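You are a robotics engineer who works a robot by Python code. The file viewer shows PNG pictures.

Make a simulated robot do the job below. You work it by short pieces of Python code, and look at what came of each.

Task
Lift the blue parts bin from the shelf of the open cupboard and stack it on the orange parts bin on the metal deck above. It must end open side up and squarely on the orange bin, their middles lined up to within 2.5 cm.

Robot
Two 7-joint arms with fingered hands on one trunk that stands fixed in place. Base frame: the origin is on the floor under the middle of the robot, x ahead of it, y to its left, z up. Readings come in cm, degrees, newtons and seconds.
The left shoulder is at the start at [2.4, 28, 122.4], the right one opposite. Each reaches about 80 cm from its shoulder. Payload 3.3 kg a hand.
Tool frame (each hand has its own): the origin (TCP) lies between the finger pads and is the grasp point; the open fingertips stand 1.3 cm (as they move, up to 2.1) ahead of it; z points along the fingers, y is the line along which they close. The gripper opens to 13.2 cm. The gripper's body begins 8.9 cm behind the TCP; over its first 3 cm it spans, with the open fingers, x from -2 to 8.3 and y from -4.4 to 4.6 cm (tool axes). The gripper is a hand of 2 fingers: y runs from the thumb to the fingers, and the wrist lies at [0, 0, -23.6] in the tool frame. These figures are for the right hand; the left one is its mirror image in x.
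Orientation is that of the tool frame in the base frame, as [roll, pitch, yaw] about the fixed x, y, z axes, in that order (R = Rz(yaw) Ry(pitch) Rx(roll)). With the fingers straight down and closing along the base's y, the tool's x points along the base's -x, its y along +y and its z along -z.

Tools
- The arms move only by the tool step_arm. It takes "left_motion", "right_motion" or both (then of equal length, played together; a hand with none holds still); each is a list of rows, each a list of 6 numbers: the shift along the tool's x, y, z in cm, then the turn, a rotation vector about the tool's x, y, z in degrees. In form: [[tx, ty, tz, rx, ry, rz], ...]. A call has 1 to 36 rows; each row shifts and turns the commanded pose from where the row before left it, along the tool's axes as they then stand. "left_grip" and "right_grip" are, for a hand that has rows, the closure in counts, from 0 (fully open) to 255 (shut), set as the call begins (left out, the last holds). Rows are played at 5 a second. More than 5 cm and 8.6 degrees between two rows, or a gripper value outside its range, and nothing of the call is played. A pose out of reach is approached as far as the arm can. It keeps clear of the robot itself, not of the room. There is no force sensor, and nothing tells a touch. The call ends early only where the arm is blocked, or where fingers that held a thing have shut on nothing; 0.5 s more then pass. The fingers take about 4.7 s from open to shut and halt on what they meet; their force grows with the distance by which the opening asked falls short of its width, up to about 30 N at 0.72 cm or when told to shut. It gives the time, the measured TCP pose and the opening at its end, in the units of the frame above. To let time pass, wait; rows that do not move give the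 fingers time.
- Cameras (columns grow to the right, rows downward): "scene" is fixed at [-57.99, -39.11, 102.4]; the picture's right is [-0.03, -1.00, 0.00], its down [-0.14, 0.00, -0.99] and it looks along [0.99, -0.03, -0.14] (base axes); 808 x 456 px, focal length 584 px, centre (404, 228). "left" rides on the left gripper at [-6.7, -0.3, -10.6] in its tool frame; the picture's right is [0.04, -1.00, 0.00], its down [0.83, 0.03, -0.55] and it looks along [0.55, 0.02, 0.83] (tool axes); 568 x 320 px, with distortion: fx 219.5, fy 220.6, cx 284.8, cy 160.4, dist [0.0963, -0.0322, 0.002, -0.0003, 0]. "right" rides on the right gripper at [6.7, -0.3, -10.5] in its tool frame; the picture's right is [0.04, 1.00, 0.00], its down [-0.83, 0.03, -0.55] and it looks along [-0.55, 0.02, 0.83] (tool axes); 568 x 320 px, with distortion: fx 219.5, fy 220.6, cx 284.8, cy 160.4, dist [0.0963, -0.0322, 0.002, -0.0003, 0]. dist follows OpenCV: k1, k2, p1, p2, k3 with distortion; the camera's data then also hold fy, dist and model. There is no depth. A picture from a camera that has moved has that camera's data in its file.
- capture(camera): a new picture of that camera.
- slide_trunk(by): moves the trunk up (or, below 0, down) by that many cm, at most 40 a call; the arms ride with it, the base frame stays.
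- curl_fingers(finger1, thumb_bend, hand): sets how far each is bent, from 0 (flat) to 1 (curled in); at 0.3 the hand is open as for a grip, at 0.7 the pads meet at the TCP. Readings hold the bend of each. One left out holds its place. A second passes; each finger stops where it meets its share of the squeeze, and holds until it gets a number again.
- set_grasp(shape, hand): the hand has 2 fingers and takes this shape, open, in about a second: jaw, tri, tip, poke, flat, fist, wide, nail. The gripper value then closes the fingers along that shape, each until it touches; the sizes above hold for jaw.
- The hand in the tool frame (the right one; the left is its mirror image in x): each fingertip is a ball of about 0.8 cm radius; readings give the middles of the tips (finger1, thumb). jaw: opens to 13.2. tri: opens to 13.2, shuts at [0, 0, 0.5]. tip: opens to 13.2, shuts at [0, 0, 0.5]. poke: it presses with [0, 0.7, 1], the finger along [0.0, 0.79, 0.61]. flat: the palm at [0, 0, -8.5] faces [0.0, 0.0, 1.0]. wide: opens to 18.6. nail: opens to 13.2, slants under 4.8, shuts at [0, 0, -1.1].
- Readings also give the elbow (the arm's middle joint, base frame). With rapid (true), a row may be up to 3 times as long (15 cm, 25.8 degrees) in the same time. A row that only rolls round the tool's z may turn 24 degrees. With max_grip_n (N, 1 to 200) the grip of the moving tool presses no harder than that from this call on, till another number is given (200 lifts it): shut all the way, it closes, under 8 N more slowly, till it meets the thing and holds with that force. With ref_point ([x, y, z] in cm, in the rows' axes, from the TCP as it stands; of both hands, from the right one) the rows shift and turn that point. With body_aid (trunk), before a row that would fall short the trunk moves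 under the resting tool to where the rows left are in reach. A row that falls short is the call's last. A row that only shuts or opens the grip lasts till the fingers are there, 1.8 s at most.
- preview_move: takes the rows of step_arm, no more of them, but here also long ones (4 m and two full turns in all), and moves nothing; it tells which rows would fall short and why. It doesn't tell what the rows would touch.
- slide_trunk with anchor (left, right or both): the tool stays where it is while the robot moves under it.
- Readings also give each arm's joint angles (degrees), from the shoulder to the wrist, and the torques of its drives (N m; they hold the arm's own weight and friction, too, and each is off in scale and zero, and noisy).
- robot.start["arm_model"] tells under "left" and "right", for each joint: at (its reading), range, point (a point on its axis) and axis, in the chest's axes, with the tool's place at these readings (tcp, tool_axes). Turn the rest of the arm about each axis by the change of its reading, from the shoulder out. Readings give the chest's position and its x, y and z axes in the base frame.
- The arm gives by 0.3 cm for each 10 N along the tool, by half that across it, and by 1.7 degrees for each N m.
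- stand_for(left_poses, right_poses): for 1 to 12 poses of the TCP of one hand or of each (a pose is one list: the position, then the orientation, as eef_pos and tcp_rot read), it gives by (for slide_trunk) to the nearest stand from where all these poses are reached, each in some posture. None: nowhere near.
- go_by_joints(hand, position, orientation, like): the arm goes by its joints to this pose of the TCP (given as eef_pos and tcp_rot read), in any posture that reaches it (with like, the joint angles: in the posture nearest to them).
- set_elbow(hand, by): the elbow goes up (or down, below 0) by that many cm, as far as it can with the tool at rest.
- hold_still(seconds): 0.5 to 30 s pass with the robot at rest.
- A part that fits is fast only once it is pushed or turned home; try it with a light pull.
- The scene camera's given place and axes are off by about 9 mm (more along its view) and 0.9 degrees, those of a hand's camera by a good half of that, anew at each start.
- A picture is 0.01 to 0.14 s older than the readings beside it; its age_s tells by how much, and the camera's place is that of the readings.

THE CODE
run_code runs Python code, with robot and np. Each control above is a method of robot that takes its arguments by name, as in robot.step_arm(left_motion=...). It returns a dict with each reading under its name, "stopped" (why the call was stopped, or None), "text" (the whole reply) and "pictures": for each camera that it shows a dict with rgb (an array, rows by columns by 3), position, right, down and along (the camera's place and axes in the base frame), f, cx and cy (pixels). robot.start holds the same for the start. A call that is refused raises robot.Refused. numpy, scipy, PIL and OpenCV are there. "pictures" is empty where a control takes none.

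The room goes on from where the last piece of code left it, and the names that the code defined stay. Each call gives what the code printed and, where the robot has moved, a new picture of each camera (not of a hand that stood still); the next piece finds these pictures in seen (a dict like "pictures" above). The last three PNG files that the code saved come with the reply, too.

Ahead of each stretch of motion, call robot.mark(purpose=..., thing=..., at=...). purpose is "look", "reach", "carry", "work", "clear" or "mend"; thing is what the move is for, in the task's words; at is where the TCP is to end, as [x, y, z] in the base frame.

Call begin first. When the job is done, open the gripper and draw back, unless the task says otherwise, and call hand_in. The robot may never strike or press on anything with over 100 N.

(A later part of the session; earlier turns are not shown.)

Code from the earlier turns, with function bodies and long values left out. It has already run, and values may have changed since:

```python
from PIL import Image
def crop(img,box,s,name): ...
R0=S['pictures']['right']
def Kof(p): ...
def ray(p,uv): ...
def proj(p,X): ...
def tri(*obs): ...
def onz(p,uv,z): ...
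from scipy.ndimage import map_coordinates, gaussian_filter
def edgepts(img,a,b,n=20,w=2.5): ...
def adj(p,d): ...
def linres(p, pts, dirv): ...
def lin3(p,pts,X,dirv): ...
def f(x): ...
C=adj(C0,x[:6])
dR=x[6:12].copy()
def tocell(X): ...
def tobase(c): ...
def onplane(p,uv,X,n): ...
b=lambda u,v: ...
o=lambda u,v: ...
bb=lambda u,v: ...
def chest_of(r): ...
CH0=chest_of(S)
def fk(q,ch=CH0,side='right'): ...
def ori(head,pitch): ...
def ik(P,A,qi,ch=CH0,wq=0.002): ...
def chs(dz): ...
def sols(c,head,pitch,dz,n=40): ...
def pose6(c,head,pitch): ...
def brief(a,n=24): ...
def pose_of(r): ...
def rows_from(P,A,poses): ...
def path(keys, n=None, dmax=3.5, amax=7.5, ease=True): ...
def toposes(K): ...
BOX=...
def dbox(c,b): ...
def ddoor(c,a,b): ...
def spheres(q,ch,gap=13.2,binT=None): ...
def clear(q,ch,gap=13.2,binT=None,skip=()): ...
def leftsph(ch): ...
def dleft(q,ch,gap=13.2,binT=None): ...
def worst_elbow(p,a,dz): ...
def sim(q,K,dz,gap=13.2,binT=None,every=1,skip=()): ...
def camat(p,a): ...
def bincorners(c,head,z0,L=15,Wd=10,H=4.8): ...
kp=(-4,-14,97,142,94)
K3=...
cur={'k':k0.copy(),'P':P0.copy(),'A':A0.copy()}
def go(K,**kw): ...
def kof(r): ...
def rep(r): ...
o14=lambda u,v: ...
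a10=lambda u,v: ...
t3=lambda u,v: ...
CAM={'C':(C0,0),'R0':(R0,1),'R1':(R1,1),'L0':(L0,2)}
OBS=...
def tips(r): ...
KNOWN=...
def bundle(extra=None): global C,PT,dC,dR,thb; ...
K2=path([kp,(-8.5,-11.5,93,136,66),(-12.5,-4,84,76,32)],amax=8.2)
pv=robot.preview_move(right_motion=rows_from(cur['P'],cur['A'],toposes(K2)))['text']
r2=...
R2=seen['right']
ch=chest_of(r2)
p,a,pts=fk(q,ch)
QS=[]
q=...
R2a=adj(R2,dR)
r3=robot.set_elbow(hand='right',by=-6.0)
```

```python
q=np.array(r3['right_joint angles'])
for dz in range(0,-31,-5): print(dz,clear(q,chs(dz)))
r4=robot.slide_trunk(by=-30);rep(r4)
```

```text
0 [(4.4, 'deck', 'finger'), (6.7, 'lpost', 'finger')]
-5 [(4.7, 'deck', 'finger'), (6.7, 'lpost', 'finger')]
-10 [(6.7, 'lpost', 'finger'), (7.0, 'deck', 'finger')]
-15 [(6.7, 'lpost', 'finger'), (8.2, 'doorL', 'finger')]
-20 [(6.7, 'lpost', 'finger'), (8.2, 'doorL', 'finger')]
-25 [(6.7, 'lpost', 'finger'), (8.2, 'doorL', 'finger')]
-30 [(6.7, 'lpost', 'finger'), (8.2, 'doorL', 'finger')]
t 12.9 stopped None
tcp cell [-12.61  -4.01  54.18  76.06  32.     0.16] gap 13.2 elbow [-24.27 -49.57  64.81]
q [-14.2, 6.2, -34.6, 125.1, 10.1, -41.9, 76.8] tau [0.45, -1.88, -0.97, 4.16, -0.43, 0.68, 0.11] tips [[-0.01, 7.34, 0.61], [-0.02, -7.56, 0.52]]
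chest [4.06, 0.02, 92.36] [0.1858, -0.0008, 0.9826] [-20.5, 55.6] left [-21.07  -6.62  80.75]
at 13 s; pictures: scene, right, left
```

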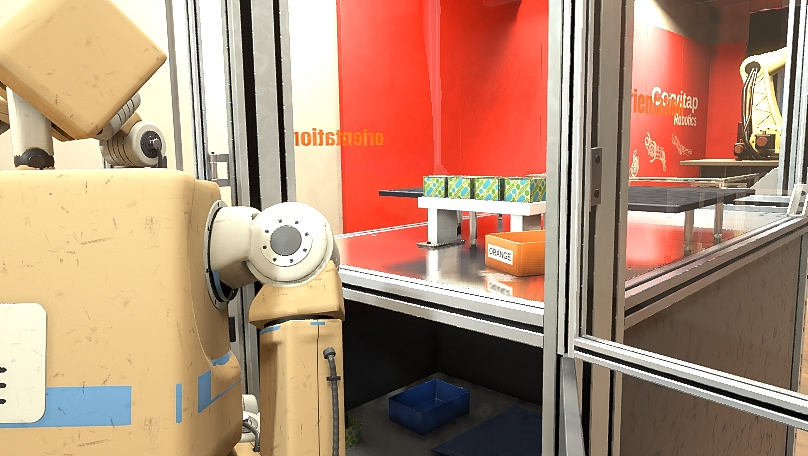

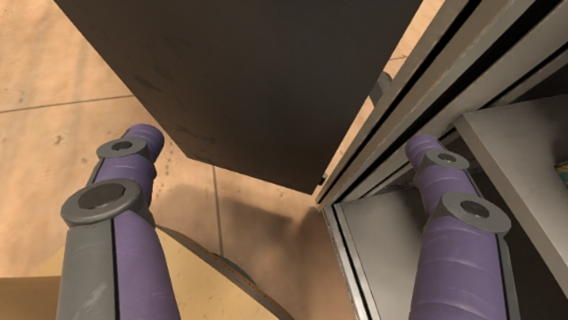

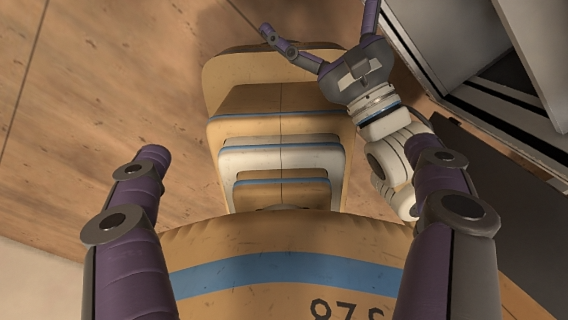

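```python
R4=seen['right'];C4=seen['scene'];L4=seen['left']
CHlow=chest_of(r4);qL=np.array(r4['left_joint angles'])
def chs(dz): return CHlow if dz==-30 else (CH0[0]+[0,0,dz],CH0[1])
zs=46.6
print([tocell(onz(C,uv,zs)) for uv in (b(222,660),b(630,858),b(1200,575))] if callable(b) else None)
print([tocell(onz(C,uv,zs+4.8)) for uv in (b(215,400),b(632,578),b(1210,313),b(797,160))])
print('gbox',[tocell(onz(C,uv,zs)) for uv in (bb(268,607),bb(347,667),bb(495,610))],tocell(onz(C,bb(345,548),zs+4)))
K3=path([cur['k'],(-3,-14,55,62,32),(10,-17,56,33,32),(19,-16,56,8,32),(25,-15.3,54.5,-2,32)],amax=8.2,dmax=4)
q3=sim(np.array(r4['right_joint angles']),K3,-30,skip=('shelf',))
print(robot.preview_move(right_motion=rows_from(cur['P'],cur['A'],toposes(np.r_[K3,[[30,-15,49.5,-2,32]]])))['text'])
```

```text
[array([25.99, -9.73, 46.6 ]), array([ 25.5 , -19.87,  46.6 ]), array([ 40.15, -20.42,  46.6 ])]
[array([25.98, -9.7 , 51.4 ]), array([ 25.7 , -19.81,  51.4 ]), array([ 40.54, -20.36,  51.4 ]), array([ 40.96, -10.2 ,  51.4 ])]
gbox [array([11.18, -6.9 , 46.6 ]), array([ 10.45, -11.82,  46.6 ]), array([ 16.06, -12.57,  46.6 ])] [ 10.48 -11.88  50.6 ]
[-12  -4  83  76  32] q [  6 -23 -70 144  84 -37   4] e10.0 elb [-29 -32  66] [(4.6, 'gdoorL', 'finger'), (5.4, 'doorL', 'finger')] L -2.6 we 25.3
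[-12  -5  80  76  32] q [  2 -23 -69 144  84 -37   3] e9.0 elb [-30 -34  67] [(6.2, 'lpost', 'finger'), (6.4, 'doorL', 'finger')] L -2.6 we 26.3
[-12  -6  76  76  32] q [ -1 -23 -66 144  84 -39   0] e7.6 elb [-31 -35  67] [(6.4, 'lpost', 'finger'), (7.1, 'doorL', 'finger')] L -1.6 we 23.3
[-12  -7  72  75  32] q [-18 -23 -47 144  46 -52  18] e6.3 elb [-36 -40  68] [(5.9, 'lpost', 'finger'), (7.4, 'doorL', 'finger')] L 0.3 we 18.8
[-11  -8  69  74  32] q [-26 -23 -28 144  11 -57  43] e4.6 elb [-37 -42  69] [(6.7, 'lpost', 'finger'), (8.9, 'doorL', 'finger')] L 1.8 we 14.7
[-10  -9  65  73  32] q [-22  -3 -24 144   1 -54  71] e2.7 elb [-30 -49  66] [(8.7, 'lpost', 'finger'), (11.3, 'doorL', 'finger')] L 4.4 we 11.6
[ -9 -10  62  71  32] q [-23   7 -22 144   0 -52  82] e0.6 elb [-26 -53  66] [(10.9, 'lpost', 'finger'), (11.4, 'deck', 'hand')] L 6.9 we 9.3
[ -7 -11  58  69  32] q [-24  11 -19 140  -1 -46  88] e0.0 elb [-25 -55  67] [(11.8, 'gbox', 'finger'), (12.3, 'deck', 'hand')] L 10.3 we 7.8
[ -5 -13  56  65  32] q [-25  13 -16 135   0 -40  91] e0.0 elb [-24 -56  67] [(8.9, 'gbox', 'finger'), (13.1, 'doorR', 'upper')] L 13.9 we 6.7
[ -2 -15  55  59  32] q [-25  14 -13 134   2 -39  94] e0.0 elb [-24 -56  67] [(7.4, 'gbox', 'finger'), (12.0, 'lpost', 'finger')] L 16.4 we 5.7
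[  2 -16  55  52  32] q [-23  10 -10 133   7 -41  92] e0.0 elb [-25 -54  67] [(7.7, 'gbox', 'finger'), (10.4, 'lpost', 'finger')] L 17.9 we 5.6
[  6 -16  56  44  32] q [-19   4  -8 132  13 -43  86] e0.0 elb [-26 -51  66] [(8.9, 'gbox', 'finger'), (9.9, 'lpost', 'finger')] L 17.3 we 6.1
[  9 -17  56  36  32] q [-14  -2  -7 129  22 -45  78] e0.0 elb [-26 -47  65] [(6.2, 'gbox', 'finger'), (9.5, 'deck', 'wrist')] L 16.4 we 7.1
[ 12 -17  56  28  32] q [ -7  -9  -6 125  33 -44  68] e0.0 elb [-26 -42  64] [(4.0, 'gbox', 'finger'), (8.8, 'deck', 'wrist')] L 14.9 we 9.1
[ 15 -17  56  20  32] q [  1 -15  -5 119  43 -40  60] e0.0 elb [-25 -37  64] [(3.7, 'gbox', 'finger'), (8.2, 'deck', 'wrist')] L 11.8 we 11.5
[ 17 -16  56  12  32] q [  9 -18  -3 111  51 -35  57] e0.0 elb [-23 -33  64] [(3.7, 'gbox', 'finger'), (7.7, 'deck', 'wrist')] L 9.7 we 14.4
[ 21 -16  56   4  32] q [ 19 -19   0 100  56 -30  59] e0.0 elb [-20 -30  65] [(4.7, 'gbox', 'finger'), (7.4, 'lpost', 'finger')] L 10.1 we 17.5
[ 24 -15  55   0  32] q [ 26 -18   4  89  57 -27  64] e0.0 elb [-17 -28  66] [(5.4, 'gbox', 'finger'), (7.0, 'lpost', 'finger')] L 10.9 we 19.8
[ 25 -15  54  -2  32] q [ 29 -17   5  84  57 -25  67] e0.0 elb [-16 -27  67] [(5.1, 'gbox', 'hand'), (6.7, 'lpost', 'finger')] L 11.1 we 20.9
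right hand would fall short: row 15, 16, 17, 18, 19, 20 (row 15: the arm is stretched; short by 2.7 cm and 8.0 degrees; the last pose is in reach with the trunk moved by -20.0 cm; with body_aid the robot looks for a place from which the rows are in reach)
right fingertips at the last pose, as now bent (base frame): [[53.3, -49.0, 19.4], [64.2, -38.8, 19.4]]
at 13 s; pictures: scene
```

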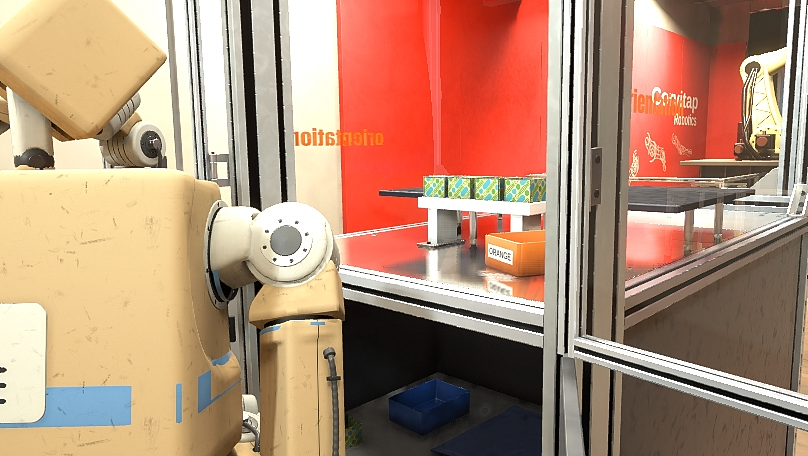

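```python
def sync(r):
    cur['P'],cur['A']=pose_of(r);cur['k']=kof(r)[:5]
sync(r4)
K3=path([cur['k'],(-3,-14,55,61,32),(9,-17,56,33,32),(17.5,-16,56,9,32),(23,-14.7,54.5,-2.3,32)],amax=8.2,dmax=4)
q3=sim(np.array(r4['right_joint angles']),K3,-30,skip=('shelf',))
print(robot.preview_move(right_motion=rows_from(cur['P'],cur['A'],toposes(np.r_[K3,[[30,-15,49.5,-2.3,32]]])))['text'])
```

```text
[-12  -5  54  75  32] q [-15   9 -33 126   8 -42  81] e0.0 elb [-24 -51  65] [(7.1, 'lpost', 'finger'), (9.0, 'doorL', 'finger')] L 12.0 we 13.9
[-10  -7  54  73  32] q [-17  13 -31 129   8 -41  84] e0.0 elb [-23 -53  66] [(8.7, 'lpost', 'finger'), (11.2, 'doorL', 'finger')] L 12.1 we 11.6
[ -8 -10  55  70  32] q [-20  17 -27 132   8 -39  88] e0.0 elb [-22 -55  67] [(10.6, 'gbox', 'finger'), (11.5, 'lpost', 'finger')] L 13.0 we 9.0
[ -5 -13  55  65  32] q [-23  19 -24 134  10 -38  91] e0.0 elb [-22 -57  67] [(8.7, 'gbox', 'finger'), (11.0, 'doorR', 'upper')] L 14.4 we 7.0
[ -2 -14  55  59  32] q [-23  19 -20 134  12 -39  93] e0.0 elb [-22 -57  68] [(7.6, 'gbox', 'finger'), (10.9, 'doorR', 'upper')] L 16.2 we 6.0
[  2 -16  55  51  32] q [-22  16 -18 134  17 -41  91] e0.0 elb [-23 -55  67] [(7.8, 'gbox', 'finger'), (10.4, 'lpost', 'finger')] L 17.7 we 5.8
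[  5 -17  56  44  32] q [-19  10 -16 133  23 -43  85] e0.0 elb [-24 -53  66] [(9.0, 'gbox', 'finger'), (9.9, 'lpost', 'finger')] L 17.0 we 6.2
[  8 -17  56  36  32] q [-14   3 -14 130  31 -44  78] e0.0 elb [-25 -49  65] [(7.0, 'gbox', 'finger'), (9.7, 'lpost', 'finger')] L 16.1 we 7.3
[ 11 -17  56  28  32] q [ -8  -4 -13 126  40 -43  69] e0.0 elb [-25 -44  64] [(4.4, 'gbox', 'finger'), (9.2, 'lpost', 'finger')] L 15.0 we 9.1
[ 13 -17  56  21  32] q [ -1 -10 -12 120  49 -40  62] e0.0 elb [-24 -40  64] [(3.7, 'gbox', 'finger'), (8.6, 'deck', 'wrist')] L 11.9 we 11.4
[ 16 -16  56  13  32] q [  7 -14 -10 113  56 -36  59] e0.0 elb [-23 -35  64] [(3.7, 'gbox', 'finger'), (7.9, 'lpost', 'finger')] L 9.6 we 14.1
[ 19 -16  56   5  32] q [ 17 -16  -6 102  61 -31  61] e0.0 elb [-20 -31  65] [(3.9, 'gbox', 'finger'), (7.3, 'lpost', 'finger')] L 9.2 we 17.3
[ 22 -15  55   0  32] q [ 24 -16  -3  91  62 -28  66] e0.0 elb [-18 -29  66] [(4.6, 'gbox', 'finger'), (6.5, 'lpost', 'finger')] L 10.2 we 20.0
[ 23 -15  54  -2  32] q [ 28 -16  -2  85  63 -26  68] e0.0 elb [-17 -28  66] [(4.9, 'gbox', 'finger'), (6.1, 'lpost', 'finger')] L 10.5 we 21.3
every row is in reach
right fingertips at the last pose, as now bent (base frame): [[53.3, -49.0, 49.1], [64.2, -38.9, 49.1]]
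at 13 s; pictures: scene
```

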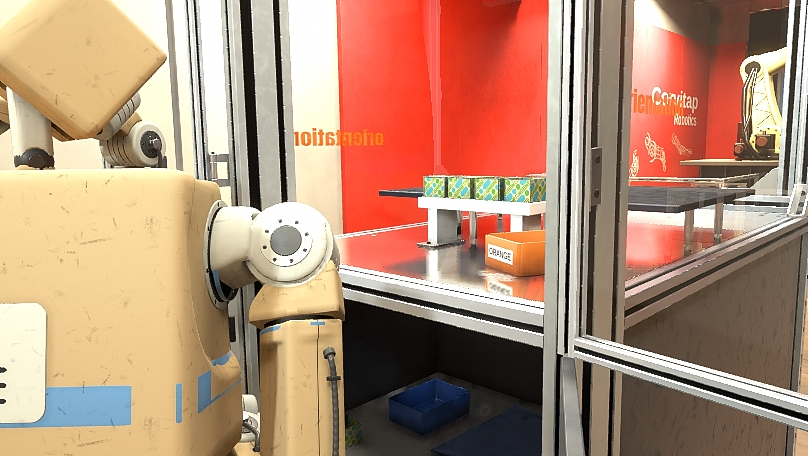

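```python
r5=go(K3)
```

```text
t 16.7 stopped None
tcp cell [ 23.22 -14.69  54.41  -2.38  32.1    0.  ] gap 13.2 elbow [-13.95 -30.27  65.32]
q [27.6, -8.3, -13.6, 84.5, 71.0, -33.6, 74.3] tau [9.91, -1.46, -0.77, 3.99, -0.54, 0.56, 0.04] tips [[-0.01, 7.34, 0.61], [-0.02, -7.56, 0.52]]
chest [4.2, -0.11, 92.32] [0.1877, -0.0008, 0.9822] [-20.5, 55.6] left [-21.1   -6.56  80.81]
at 17 s; pictures: scene, right
```

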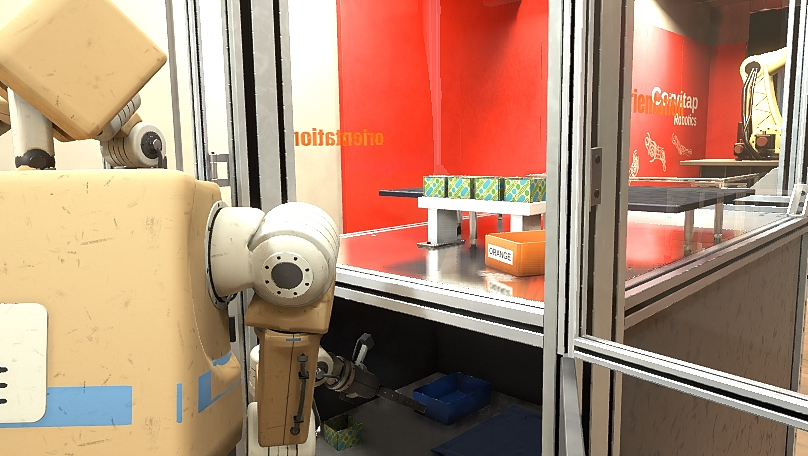

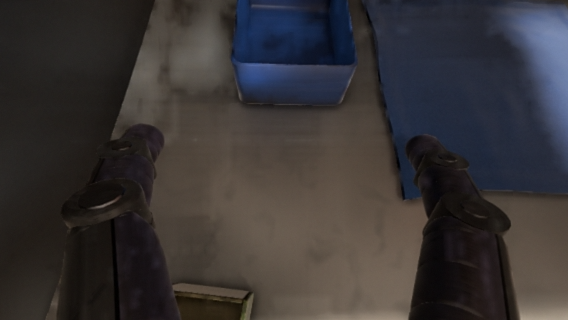

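```python
R5=seen['right'];C5=seen['scene']
gam=lambda im,g_=0.55:(255*(im/255.)**g_).astype(np.uint8)
crop(gam(C5['rgb']),(300,325,520,456),7,'a.png')
crop(gam(C4['rgb']),(300,325,520,456),7,'b.png')
Image.fromarray(gam(R5['rgb'],.7)).resize((1704,960),Image.BICUBIC).save('r.png')
print(proj(C,tips(r5)),tocell(tips(r5)));print(r5['text'])
```

```text
[[423.13 407.33]
 [372.33 385.61]] [[ 23.43 -22.04  54.08]
 [ 23.97  -7.15  54.12]]
t: 16.7
left_eef_pos: [28.4, -1.48, 80.81]
left_tcp_rot: [179.9, -0.1, -180.0]
left_finger_gap: 13.21
left_shape: jaw
left_bend: [0.3, 0.3]
left_fingertips: [[0.03, 7.39, 0.57], [-0.01, -7.45, 0.48]]
left_joint angles: [143.1, -10.4, -87.1, 95.9, -78.5, 40.6, -68.4]
left_joint torques: [8.63, 5.13, 4.27, -3.66, -0.01, 0.02, -0.12]
left_elbow: [26.67, 20.0, 111.22]
right_eef_pos: [53.92, -38.62, 54.41]
right_tcp_rot: [180.0, -57.9, -47.5]
right_finger_gap: 13.2
right_shape: jaw
right_bend: [0.3, 0.3]
right_fingertips: [[-0.01, 7.34, 0.61], [-0.02, -7.56, 0.52]]
right_joint angles: [27.6, -8.3, -13.6, 84.5, 71.0, -33.6, 74.3]
right_joint torques: [9.91, -1.46, -0.77, 3.99, -0.54, 0.56, 0.04]
right_elbow: [16.65, -23.28, 65.32]
right joints allow a turn about the tool's z of: [0.0, -260.0]
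trunk travel left (down, up): [-20.5, 55.6]
chest position: [4.2, -0.11, 92.32]
chest axes: [[0.9822, 0.0002, -0.1877], [0.0, 1.0, 0.0009], [0.1877, -0.0008, 0.9822]]
at 17 s; pictures: a.png, b.png, r.png
```

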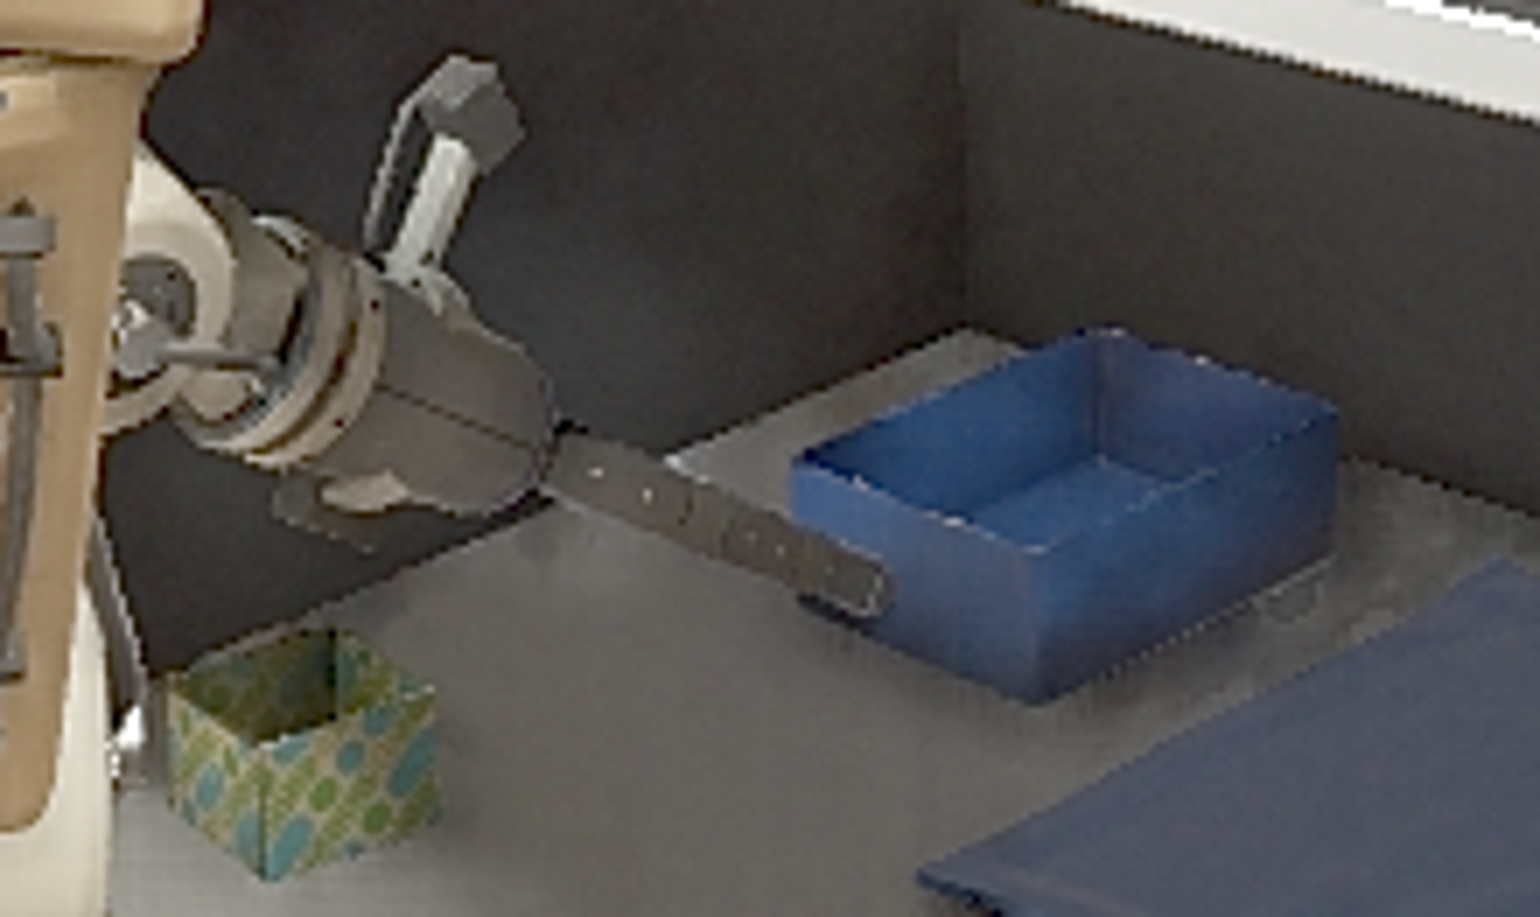

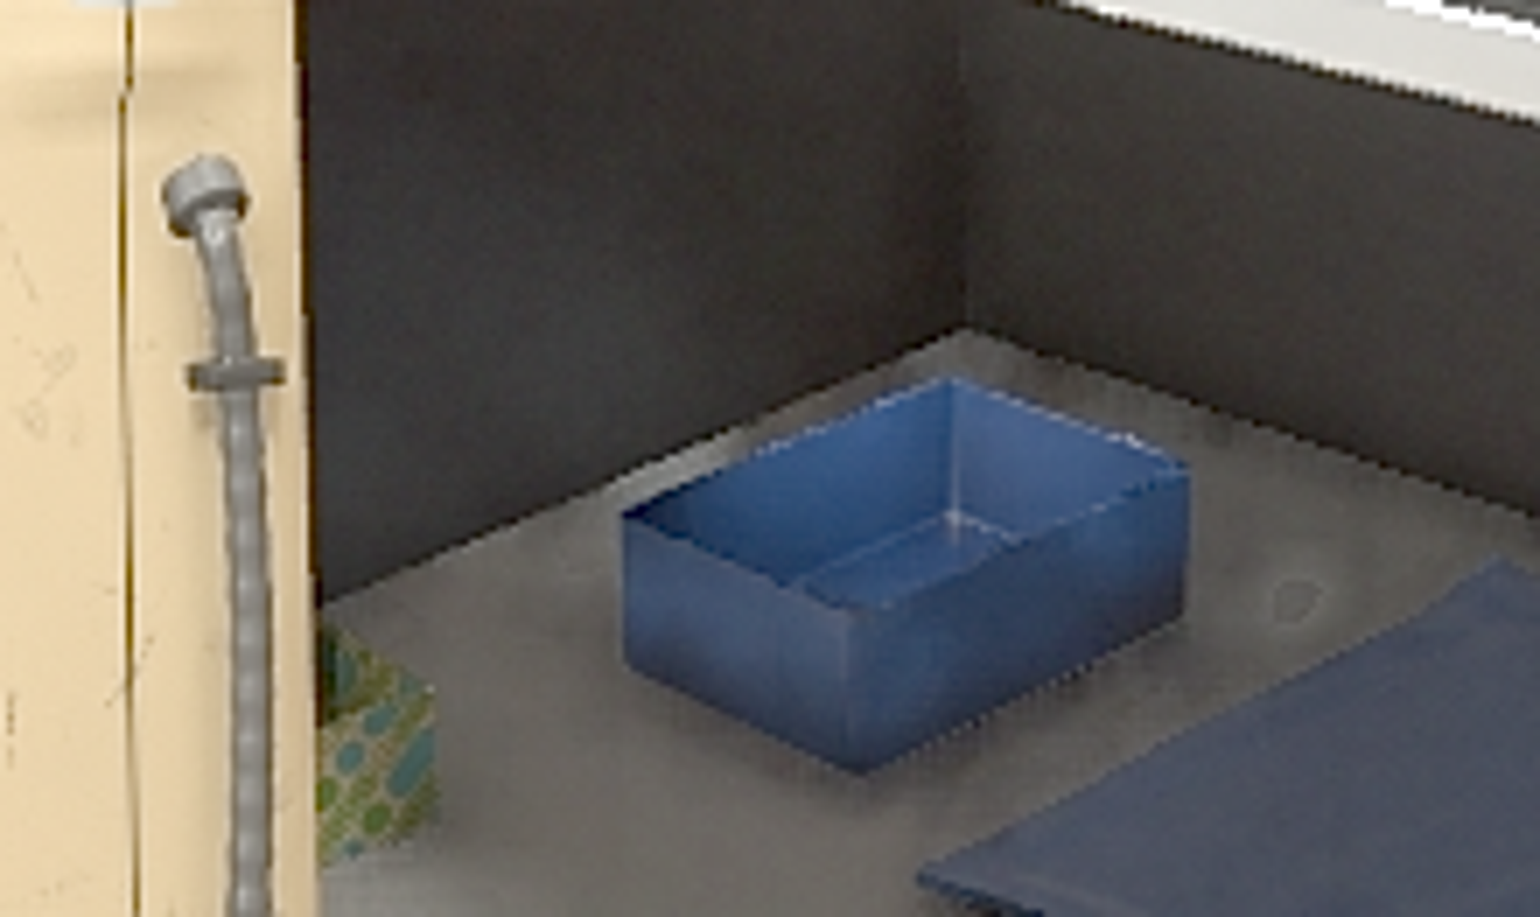

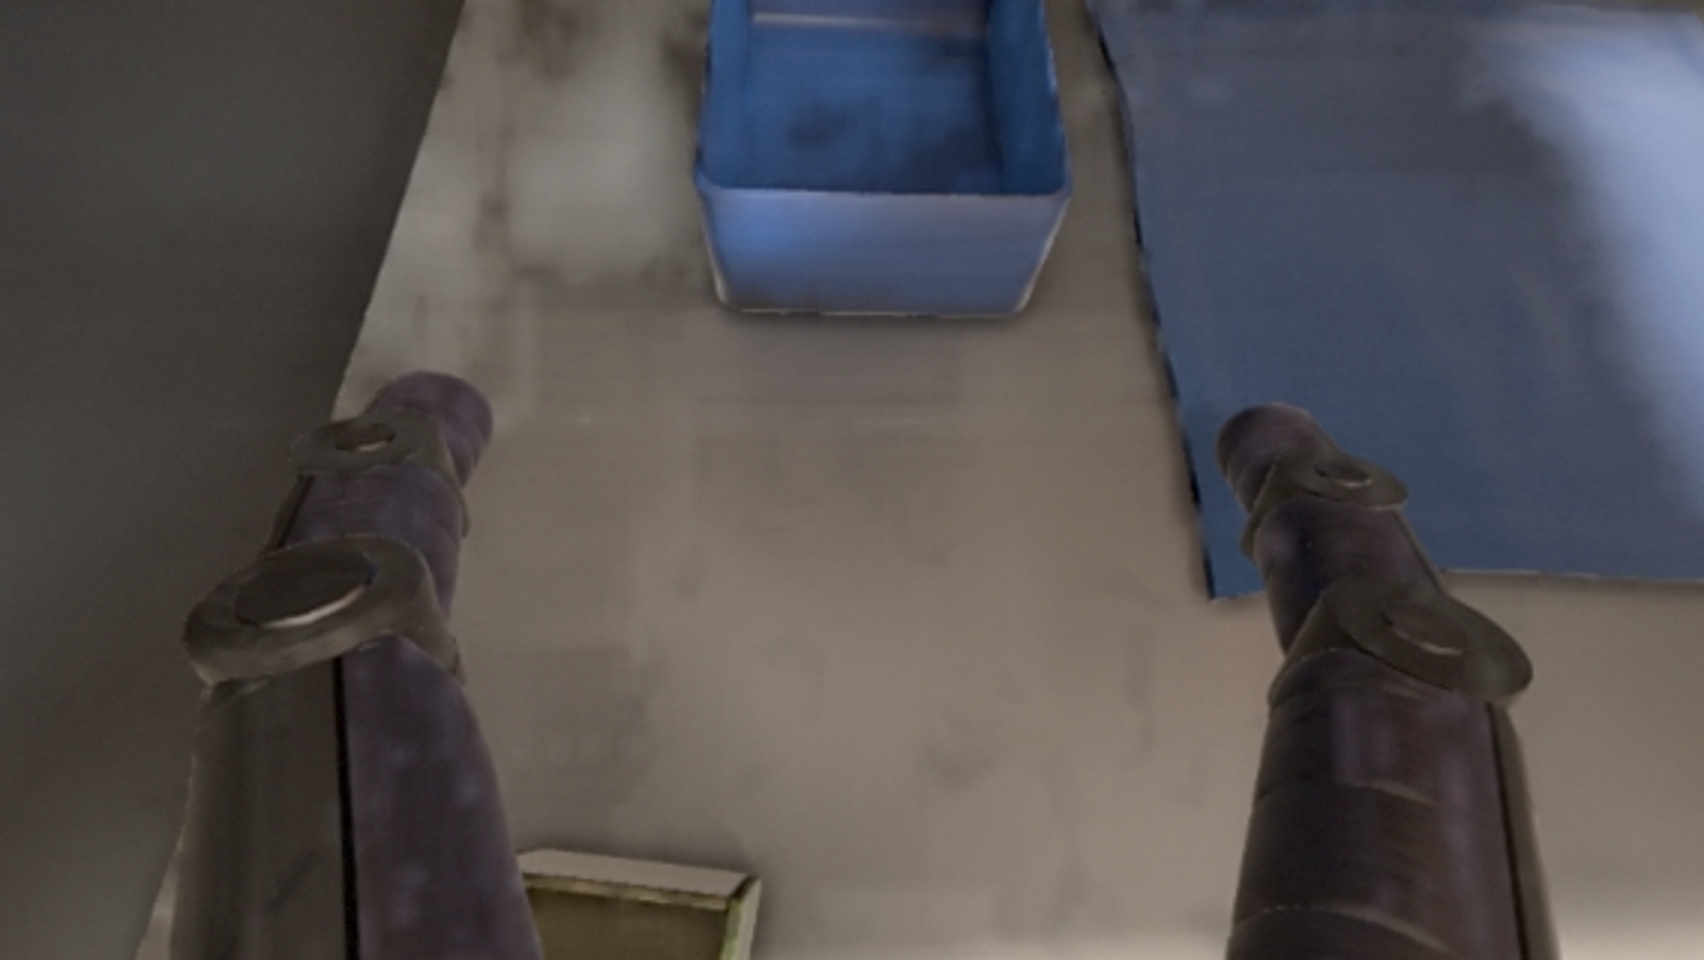

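```python
R5b=robot.capture(camera='right')['pictures']['right'];C5b=robot.capture(camera='scene')['pictures']['scene']
print(np.abs(gaussian_filter(R5b['rgb'].astype(float)-R5['rgb'],(1,1,0))).max(),np.abs(gaussian_filter(C5b['rgb'].astype(float)-C5['rgb'],(1,1,0)))[360:440,380:500].max())
c7=lambda u,v:(300+u/7,325+v/7)
CAM['R5']=(R5,1);CAM['R4']=(R4,1);CAM['R2']=(R2,1)
OBS['cloth']=[('C',c7(916,878),.6),('R5',t3(1212,598),.7)]
OBS['gbBR']=[('C',c7(437,688),.6),('R5',t3(735,905),1.5)]
OBS['shL']+=[('R4',(463,113),1),('R2',(357,199),1)]
KNOWN.append((tips(r5)[0],c7(860,585)))
bundle()
R5a=adj(R5,dR)
print('FR top',tocell(tri((C,c7(1040,558)),(R5a,t3(1074,196)))[0]),'FL top',tocell(tri((C,c7(785,462)),(R5a,t3(694,186)))[0]))
print('FR bot',tocell(tri((C,c7(1038,710)),(R5a,t3(1030,318)))[0]))
for zs in (46.4,46.6,46.8):
    print(zs,[tocell(onz(C,c7(*uv),zs+4.8)) for uv in ((785,462),(1040,558),(1345,408),(1100,324))])
    print(zs,[tocell(onz(R5a,t3(*uv),zs+4.8)) for uv in ((694,186),(1074,196),(1042,2),(712,2))],[tocell(onz(R5a,t3(*uv),zs)) for uv in ((717,313),(1030,318))])
crop(gam(R5['rgb'],.7),(215,0,375,120),9,'a.png')
```

```text
19.16048178112743 1.873011834046375
[[-0.02 -0.79  0.34  0.16 -0.58  0.85]
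 [-0.11  0.31  0.71  0.29  0.35  0.2 ]
 [-0.03  0.04  0.04 -0.06 -0.09  0.02]] -44.996440275835965 23.232688132625846
O [ 0.22  0.35 84.94]
Oin [ 4.11  0.3  84.95]
screw [ 7.6  -2.75 85.19]
lTL [ 17.14 -41.62  88.77]
lTR [ 13.85 -48.38  88.77]
lBR [ 13.74 -48.38  86.71]
lBL [ 17.12 -41.64  86.72]
shL [ 6.68  0.02 46.64]
shR [  6.81 -60.87  46.64]
stT [ 26.24 -18.76  94.05]
stB [ 26.39 -18.65  92.33]
foot [ 24.98 -19.45  85.39]
cloth [ 22.39 -24.8   46.89]
gbBR [ 16.11 -12.58  50.54]
FR top [ 32.22 -21.    51.52] FL top [ 32.32 -10.76  51.54]
FR bot [ 31.9  -21.11  46.94]
46.4 [array([ 32.67, -10.31,  51.2 ]), array([ 32.65, -20.6 ,  51.2 ]), array([ 47.68, -20.72,  51.2 ]), array([ 48.05, -10.41,  51.2 ])]
46.4 [array([ 32.89, -10.68,  51.2 ]), array([ 32.66, -21.2 ,  51.2 ]), array([ 41.02, -21.38,  51.2 ]), array([ 40.65, -10.77,  51.2 ])] [array([ 32.5 , -10.57,  46.4 ]), array([ 32.33, -21.32,  46.4 ])]
46.6 [array([ 32.33, -10.63,  51.4 ]), array([ 32.31, -20.88,  51.4 ]), array([ 47.28, -21.  ,  51.4 ]), array([ 47.65, -10.73,  51.4 ])]
46.6 [array([ 32.67, -10.74,  51.4 ]), array([ 32.44, -21.1 ,  51.4 ]), array([ 40.67, -21.28,  51.4 ]), array([ 40.31, -10.82,  51.4 ])] [array([ 32.34, -10.61,  46.6 ]), array([ 32.17, -21.24,  46.6 ])]
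46.8 [array([ 31.99, -10.96,  51.6 ]), array([ 31.98, -21.16,  51.6 ]), array([ 46.89, -21.28,  51.6 ]), array([ 47.25, -11.05,  51.6 ])]
46.8 [array([ 32.44, -10.79,  51.6 ]), array([ 32.22, -21.  ,  51.6 ]), array([ 40.33, -21.17,  51.6 ]), array([ 39.97, -10.87,  51.6 ])] [array([ 32.18, -10.65,  46.8 ]), array([ 32.01, -21.16,  46.8 ])]
at 17 s; pictures: a.png
```

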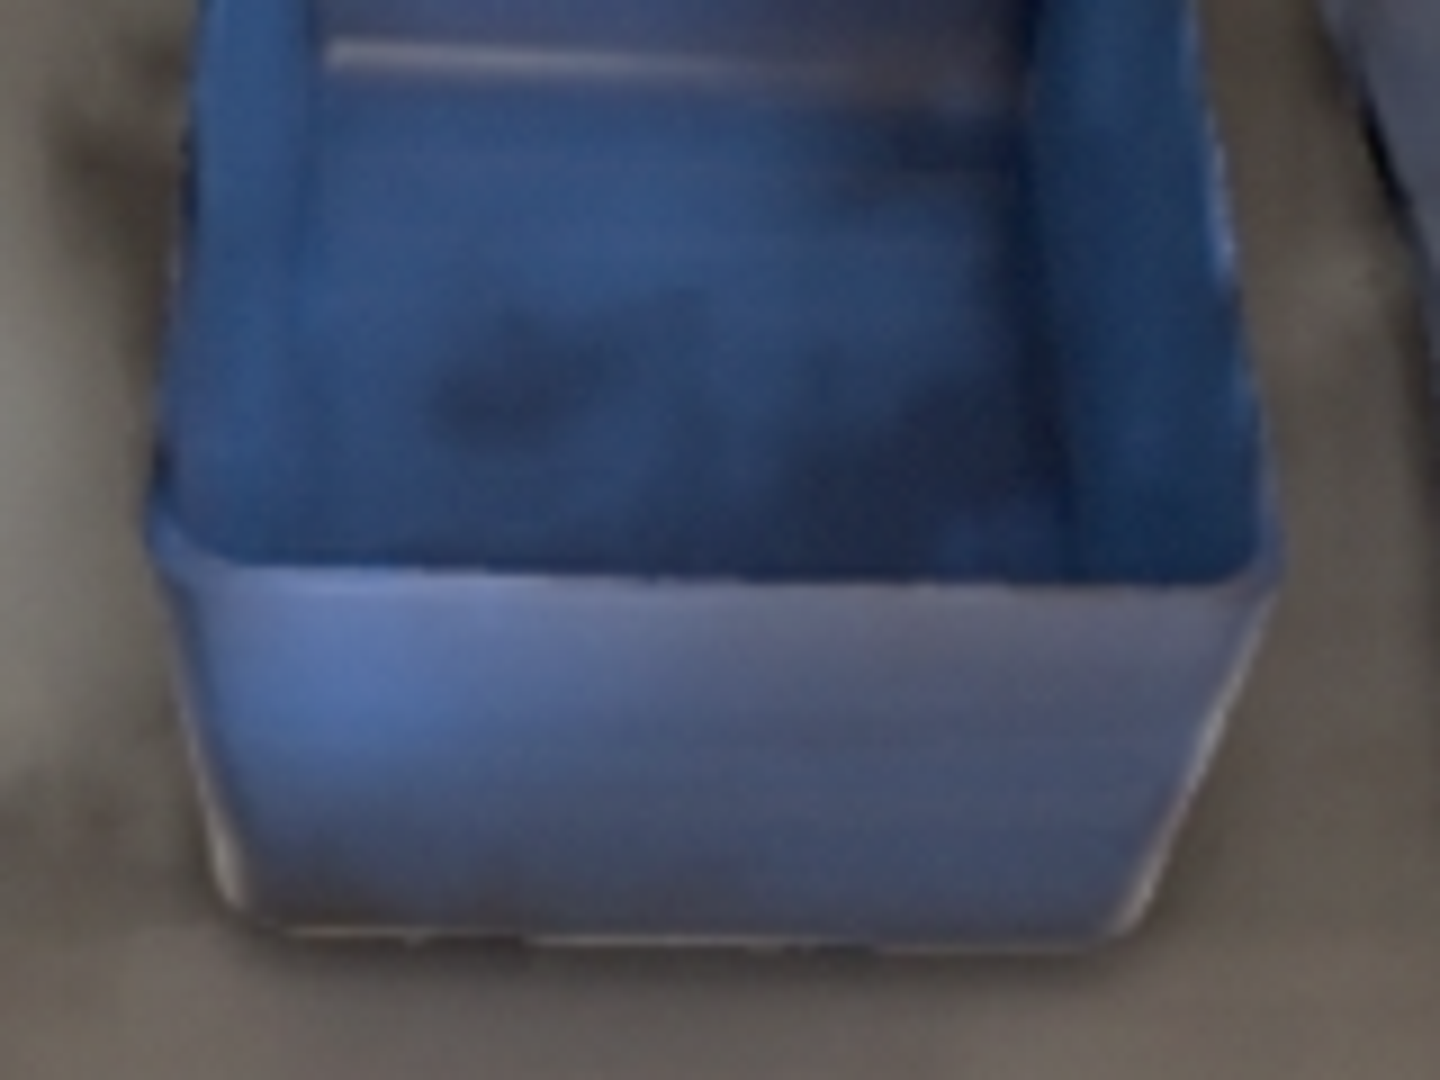

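```python
kg=(36.8,-15.92,49.7,-0.6,32)
K4=path([cur['k'],(30,-15.8,52.7,-0.8,32),kg],dmax=2.8)
q4=sim(np.array(r5['right_joint angles']),K4,-30)
for k in K4[-1:]: print(clear(q4,CHlow,skip=('shelf','gbox')))
pv=robot.preview_move(right_motion=rows_from(cur['P'],cur['A'],toposes(K4)))['text'];print(pv)
if pv.startswith('every') and clear(q4,CHlow,skip=('shelf','gbox'))[0][0]>3.5: r6=go(K4)
```

```text
[ 24 -15  54  -2  32] q [ 28  -7 -12  82  69 -34  76] e0.0 elb [-13 -30  66] [(4.8, 'gbox', 'hand'), (6.3, 'lpost', 'finger')] L 12.4 we 21.2
[ 26 -15  54  -2  32] q [ 29  -6 -11  80  65 -35  79] e0.0 elb [-12 -30  66] [(4.6, 'gbox', 'hand'), (6.4, 'shelf', 'finger')] L 13.8 we 21.0
[ 28 -16  53  -1  32] q [ 31  -4  -8  76  59 -35  83] e0.0 elb [-11 -31  66] [(4.2, 'gbox', 'hand'), (5.8, 'shelf', 'finger')] L 15.4 we 21.2
[ 30 -16  53  -1  32] q [ 33  -2  -6  71  54 -35  87] e0.0 elb [-10 -31  66] [(4.2, 'gbox', 'hand'), (5.1, 'shelf', 'finger')] L 16.6 we 21.9
[ 32 -16  52  -1  32] q [ 36  -1  -3  64  48 -33  91] e0.0 elb [ -8 -30  67] [(4.3, 'shelf', 'finger'), (4.6, 'gbox', 'hand')] L 16.5 we 23.2
[ 34 -16  51  -1  32] q [ 40   1  -1  56  44 -30  95] e0.0 elb [ -6 -30  68] [(3.3, 'shelf', 'finger'), (5.4, 'gbox', 'hand')] L 16.2 we 25.1
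[ 36 -16  50  -1  32] q [ 43   2   0  48  40 -26  98] e0.0 elb [ -5 -29  69] [(2.5, 'shelf', 'finger'), (5.0, 'deck', 'upper')] L 15.9 we 27.4
[ 37 -16  50  -1  32] q [ 45   3   1  43  39 -24 100] e0.0 elb [ -4 -29  70] [(2.1, 'shelf', 'finger'), (4.1, 'deck', 'upper')] L 15.8 we 29.1
[(4.1, 'deck', 'upper'), (7.4, 'lpost', 'finger')]
every row is in reach
right fingertips at the last pose, as now bent (base frame): [[57.6, -54.6, 49.2], [68.2, -44.2, 49.3]]
t 18.8 stopped None
tcp cell [ 36.55 -15.85  49.61  -0.85  32.3    0.11] gap 13.19 elbow [ -4.22 -29.15  69.38]
q [44.0, 1.8, 1.4, 47.2, 39.9, -25.6, 97.8] tau [12.65, 1.97, 0.12, 2.47, -0.02, -0.01, 0.04] tips [[-0.01, 7.34, 0.61], [0.02, -7.46, 0.44]]
chest [4.19, -0.11, 92.33] [0.1875, -0.0009, 0.9823] [-20.5, 55.6] left [-21.13  -6.57  80.82]
at 19 s; pictures: scene, right
```

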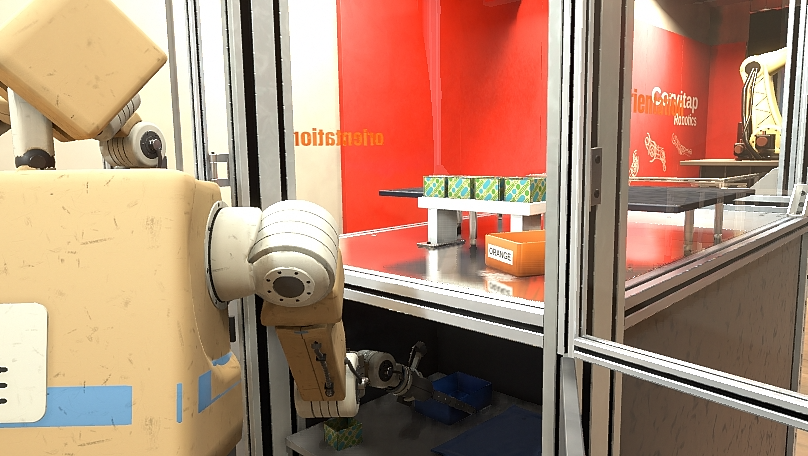

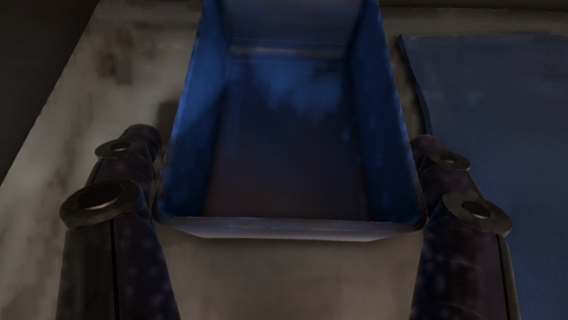

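```python
R6=seen['right'];C6=seen['scene'];R6a=adj(R6,dR)
print([tocell(onz(R6a,uv,51.5)) for uv in ((152,217),(428,224),(378,2),(203,2))])
r7=robot.step_arm(right_motion=[[0,0,0,0,0,0]],right_grip=255,max_grip_n=20);rep(r7);print(r7['right_bend'])
R7=r7['pictures']['right'];C7=r7['pictures']['scene']
Image.fromarray(gam(R7['rgb'],.55)).resize((1704,960),Image.BICUBIC).save('r.png')
crop(gam(C7['rgb']),(340,325,520,456),7,'a.png')
```

```text
[array([ 32.92, -11.19,  51.5 ]), array([ 32.78, -21.11,  51.5 ]), array([ 45.65, -21.4 ,  51.5 ]), array([ 44.94, -11.2 ,  51.5 ])]
t 19.7 stopped None
tcp cell [ 36.81 -15.9   49.62  -0.98  32.3    0.  ] gap 11.85 elbow [ -4.52 -28.97  69.4 ]
q [44.2, 1.9, 1.6, 46.9, 39.8, -25.5, 97.9] tau [11.03, -0.15, -0.48, 2.19, -0.23, -0.3, 0.2] tips [[0.04, 5.83, 0.86], [0.07, -6.14, 0.72]]
chest [4.18, -0.1, 92.33] [0.1875, -0.0007, 0.9823] [-20.5, 55.6] left [-21.12  -6.56  80.8 ]
[0.39, 0.35]
Traceback (most recent call last):
  File "code29", line 5, in <module>
    R7=r7['pictures']['right'];C7=r7['pictures']['scene']
       ~~~~~~~~~~~~~~^^^^^^^^^
KeyError: 'right'
at 20 s; pictures: scene, right
```

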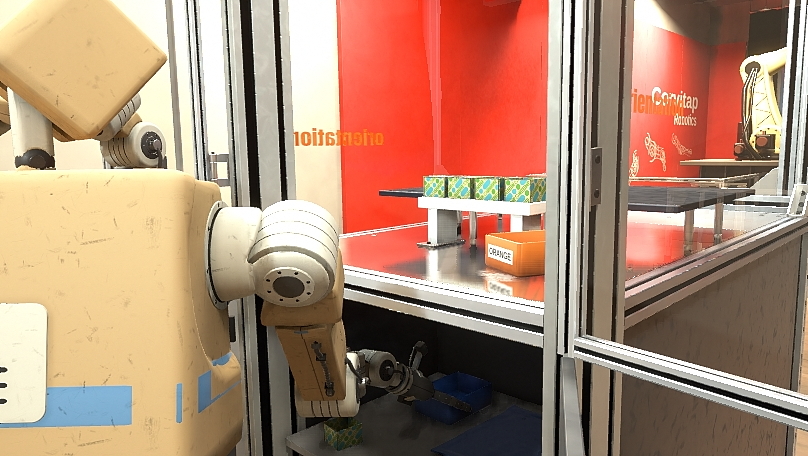

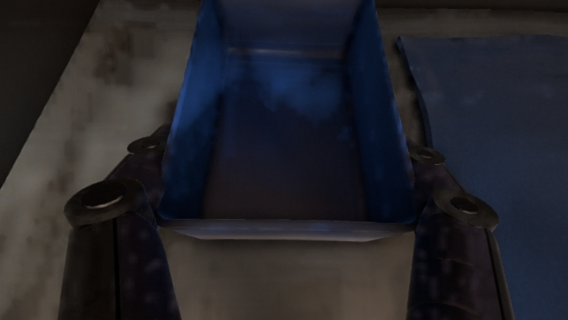

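```python
R7=seen['right'];C7=seen['scene']
Image.fromarray(gam(R7['rgb'],.55)).resize((1704,960),Image.BICUBIC).save('r.png')
crop(gam(C7['rgb']),(340,325,520,456),7,'a.png')
print(r7['text'][500:])
pg,ag=toposes([kg])[0]
cs=bincorners((39.8,-15.95),-0.6,46.7,15.1,10.3)
edges=np.concatenate([np.linspace(cs[k+i],cs[k+(i+1)%4],6) for k in (0,4) for i in range(4)])
binT=(tobase(edges)-pg)@ag
Ka=path([kg,(35,-15.9,52.5,-0.6,32)],dmax=1.2)
Kb=path([Ka[-1],(27,-16.3,56.3,2,32),(17.5,-17.5,57,15,32),(8,-18.5,57,38,32),(-4,-16,56.5,62,32),(-13,-9,55,76,32)],amax=7.5,dmax=3.6)
qa=sim(np.array(r7['right_joint angles']),np.r_[Ka,Kb],-30,gap=10.5,binT=binT,skip=('shelf',))
print(robot.preview_move(right_motion=rows_from(cur['P'],cur['A'],toposes(np.r_[Ka,Kb])))['text'])
```

```text
.35]
right_fingertips: [[0.04, 5.83, 0.86], [0.07, -6.14, 0.72]]
right_joint angles: [44.2, 1.9, 1.6, 46.9, 39.8, -25.5, 97.9]
right_joint torques: [11.03, -0.15, -0.48, 2.19, -0.23, -0.3, 0.2]
right_elbow: [24.22, -29.04, 69.4]
right joints allow a turn about the tool's z of: [190.0, -360.0]
trunk travel left (down, up): [-20.5, 55.6]
chest position: [4.18, -0.1, 92.33]
chest axes: [[0.9823, 0.0001, -0.1875], [0.0, 1.0, 0.0008], [0.1875, -0.0007, 0.9823]]
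[ 37 -16  50  -1  32] q [ 45   2   2  45  39 -25  98] e0.0 elb [ -4 -29  70] [(4.4, 'deck', 'upper'), (6.5, 'gbox', 'hand')] L 15.8 we 28.3
[ 36 -16  51  -1  32] q [ 43   2   1  49  41 -27  97] e0.0 elb [ -5 -29  69] [(5.0, 'deck', 'upper'), (6.7, 'gbox', 'hand')] L 15.9 we 26.9
[ 36 -16  52  -1  32] q [ 42   1   0  54  42 -29  94] e0.0 elb [ -6 -29  69] [(5.6, 'deck', 'upper'), (6.7, 'gbox', 'hand')] L 16.0 we 25.6
[ 35 -16  52  -1  32] q [ 41   1   0  57  44 -31  93] e0.0 elb [ -6 -30  69] [(5.9, 'deck', 'upper'), (6.8, 'gbox', 'hand')] L 16.1 we 24.9
[ 35 -16  52  -1  32] q [ 41   1   0  59  44 -32  92] e0.0 elb [ -6 -30  68] [(6.0, 'deck', 'upper'), (6.8, 'gbox', 'hand')] L 16.1 we 24.5
[ 34 -16  53  -1  32] q [ 39   0  -1  63  47 -34  90] e0.0 elb [ -7 -30  68] [(6.5, 'deck', 'upper'), (6.6, 'gbox', 'hand')] L 16.3 we 23.4
[ 32 -16  55   0  32] q [ 35  -1  -4  73  52 -37  84] e0.0 elb [ -9 -31  67] [(6.6, 'gbox', 'hand'), (7.6, 'deck', 'upper')] L 16.7 we 21.4
[ 28 -16  56   1  32] q [ 30  -2  -7  84  59 -40  77] e0.0 elb [-11 -31  66] [(7.0, 'gbox', 'hand'), (7.5, 'deck', 'wrist')] L 15.4 we 19.3
[ 25 -16  57   4  32] q [ 25  -3 -10  93  64 -41  70] e0.0 elb [-13 -33  65] [(4.1, 'gbox', 'bin'), (6.9, 'deck', 'wrist')] L 13.5 we 17.4
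[ 22 -17  57   8  32] q [ 18  -3 -13 104  65 -43  66] e0.0 elb [-16 -35  64] [(2.8, 'gbox', 'bin'), (6.6, 'deck', 'wrist')] L 11.8 we 15.0
[ 18 -17  57  14  32] q [ 10  -1 -16 114  63 -45  64] e0.0 elb [-18 -39  63] [(3.0, 'gbox', 'bin'), (6.6, 'deck', 'wrist')] L 11.5 we 12.4
[ 15 -18  57  21  32] q [  2   2 -19 122  58 -47  67] e0.0 elb [-20 -43  63] [(3.0, 'gbox', 'bin'), (7.2, 'deck', 'wrist')] L 13.2 we 9.9
[ 12 -18  57  28  32] q [ -6   9 -21 128  50 -48  74] e0.0 elb [-20 -48  64] [(3.0, 'gbox', 'bin'), (7.9, 'deck', 'wrist')] L 15.9 we 7.5
[  9 -18  57  36  32] q [-12  18 -23 133  42 -48  84] e0.0 elb [-19 -53  65] [(3.0, 'gbox', 'bin'), (8.1, 'lpost', 'bin')] L 17.1 we 5.6
[  6 -18  57  43  32] q [-17  25 -25 136  36 -45  91] e0.0 elb [-18 -56  67] [(3.0, 'gbox', 'bin'), (7.4, 'lpost', 'bin')] L 18.0 we 4.5
[  2 -18  57  50  32] q [-20  30 -28 138  32 -42  94] e0.0 elb [-17 -59  69] [(2.9, 'gbox', 'bin'), (6.4, 'lpost', 'bin')] L 18.4 we 4.0
[ -1 -17  57  57  32] q [-22  32 -31 139  29 -39  94] e0.0 elb [-17 -60  69] [(3.1, 'gbox', 'bin'), (5.2, 'lpost', 'bin')] L 16.4 we 4.2
[ -5 -16  56  63  32] q [-23  33 -34 139  26 -38  92] e0.0 elb [-17 -60  70] [(5.6, 'doorR', 'upper'), (5.6, 'lpost', 'bin')] L 14.5 we 4.8
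[ -8 -14  56  68  32] q [-21  31 -37 138  24 -37  90] e0.0 elb [-17 -59  69] [(5.4, 'lpost', 'bin'), (6.6, 'doorR', 'upper')] L 12.9 we 6.0
[-10 -12  56  72  32] q [-19  27 -40 136  22 -38  87] e0.0 elb [-18 -58  68] [(4.0, 'lpost', 'bin'), (6.1, 'doorL', 'bin')] L 11.7 we 8.1
[-12 -10  55  75  32] q [-17  24 -42 134  20 -39  84] e0.0 elb [-19 -56  67] [(4.6, 'lpost', 'bin'), (4.8, 'doorL', 'bin')] L 11.2 we 9.9
[-13  -9  55  76  32] q [-16  22 -43 132  20 -40  83] e0.0 elb [-19 -55  66] [(4.3, 'doorL', 'bin'), (5.5, 'lpost', 'bin')] L 11.2 we 10.7
every row is in reach
right fingertips at the last pose, as now bent (base frame): [[36.0, -13.6, 54.5], [29.9, -3.3, 54.5]]
at 20 s; pictures: scene, r.png, a.png
```

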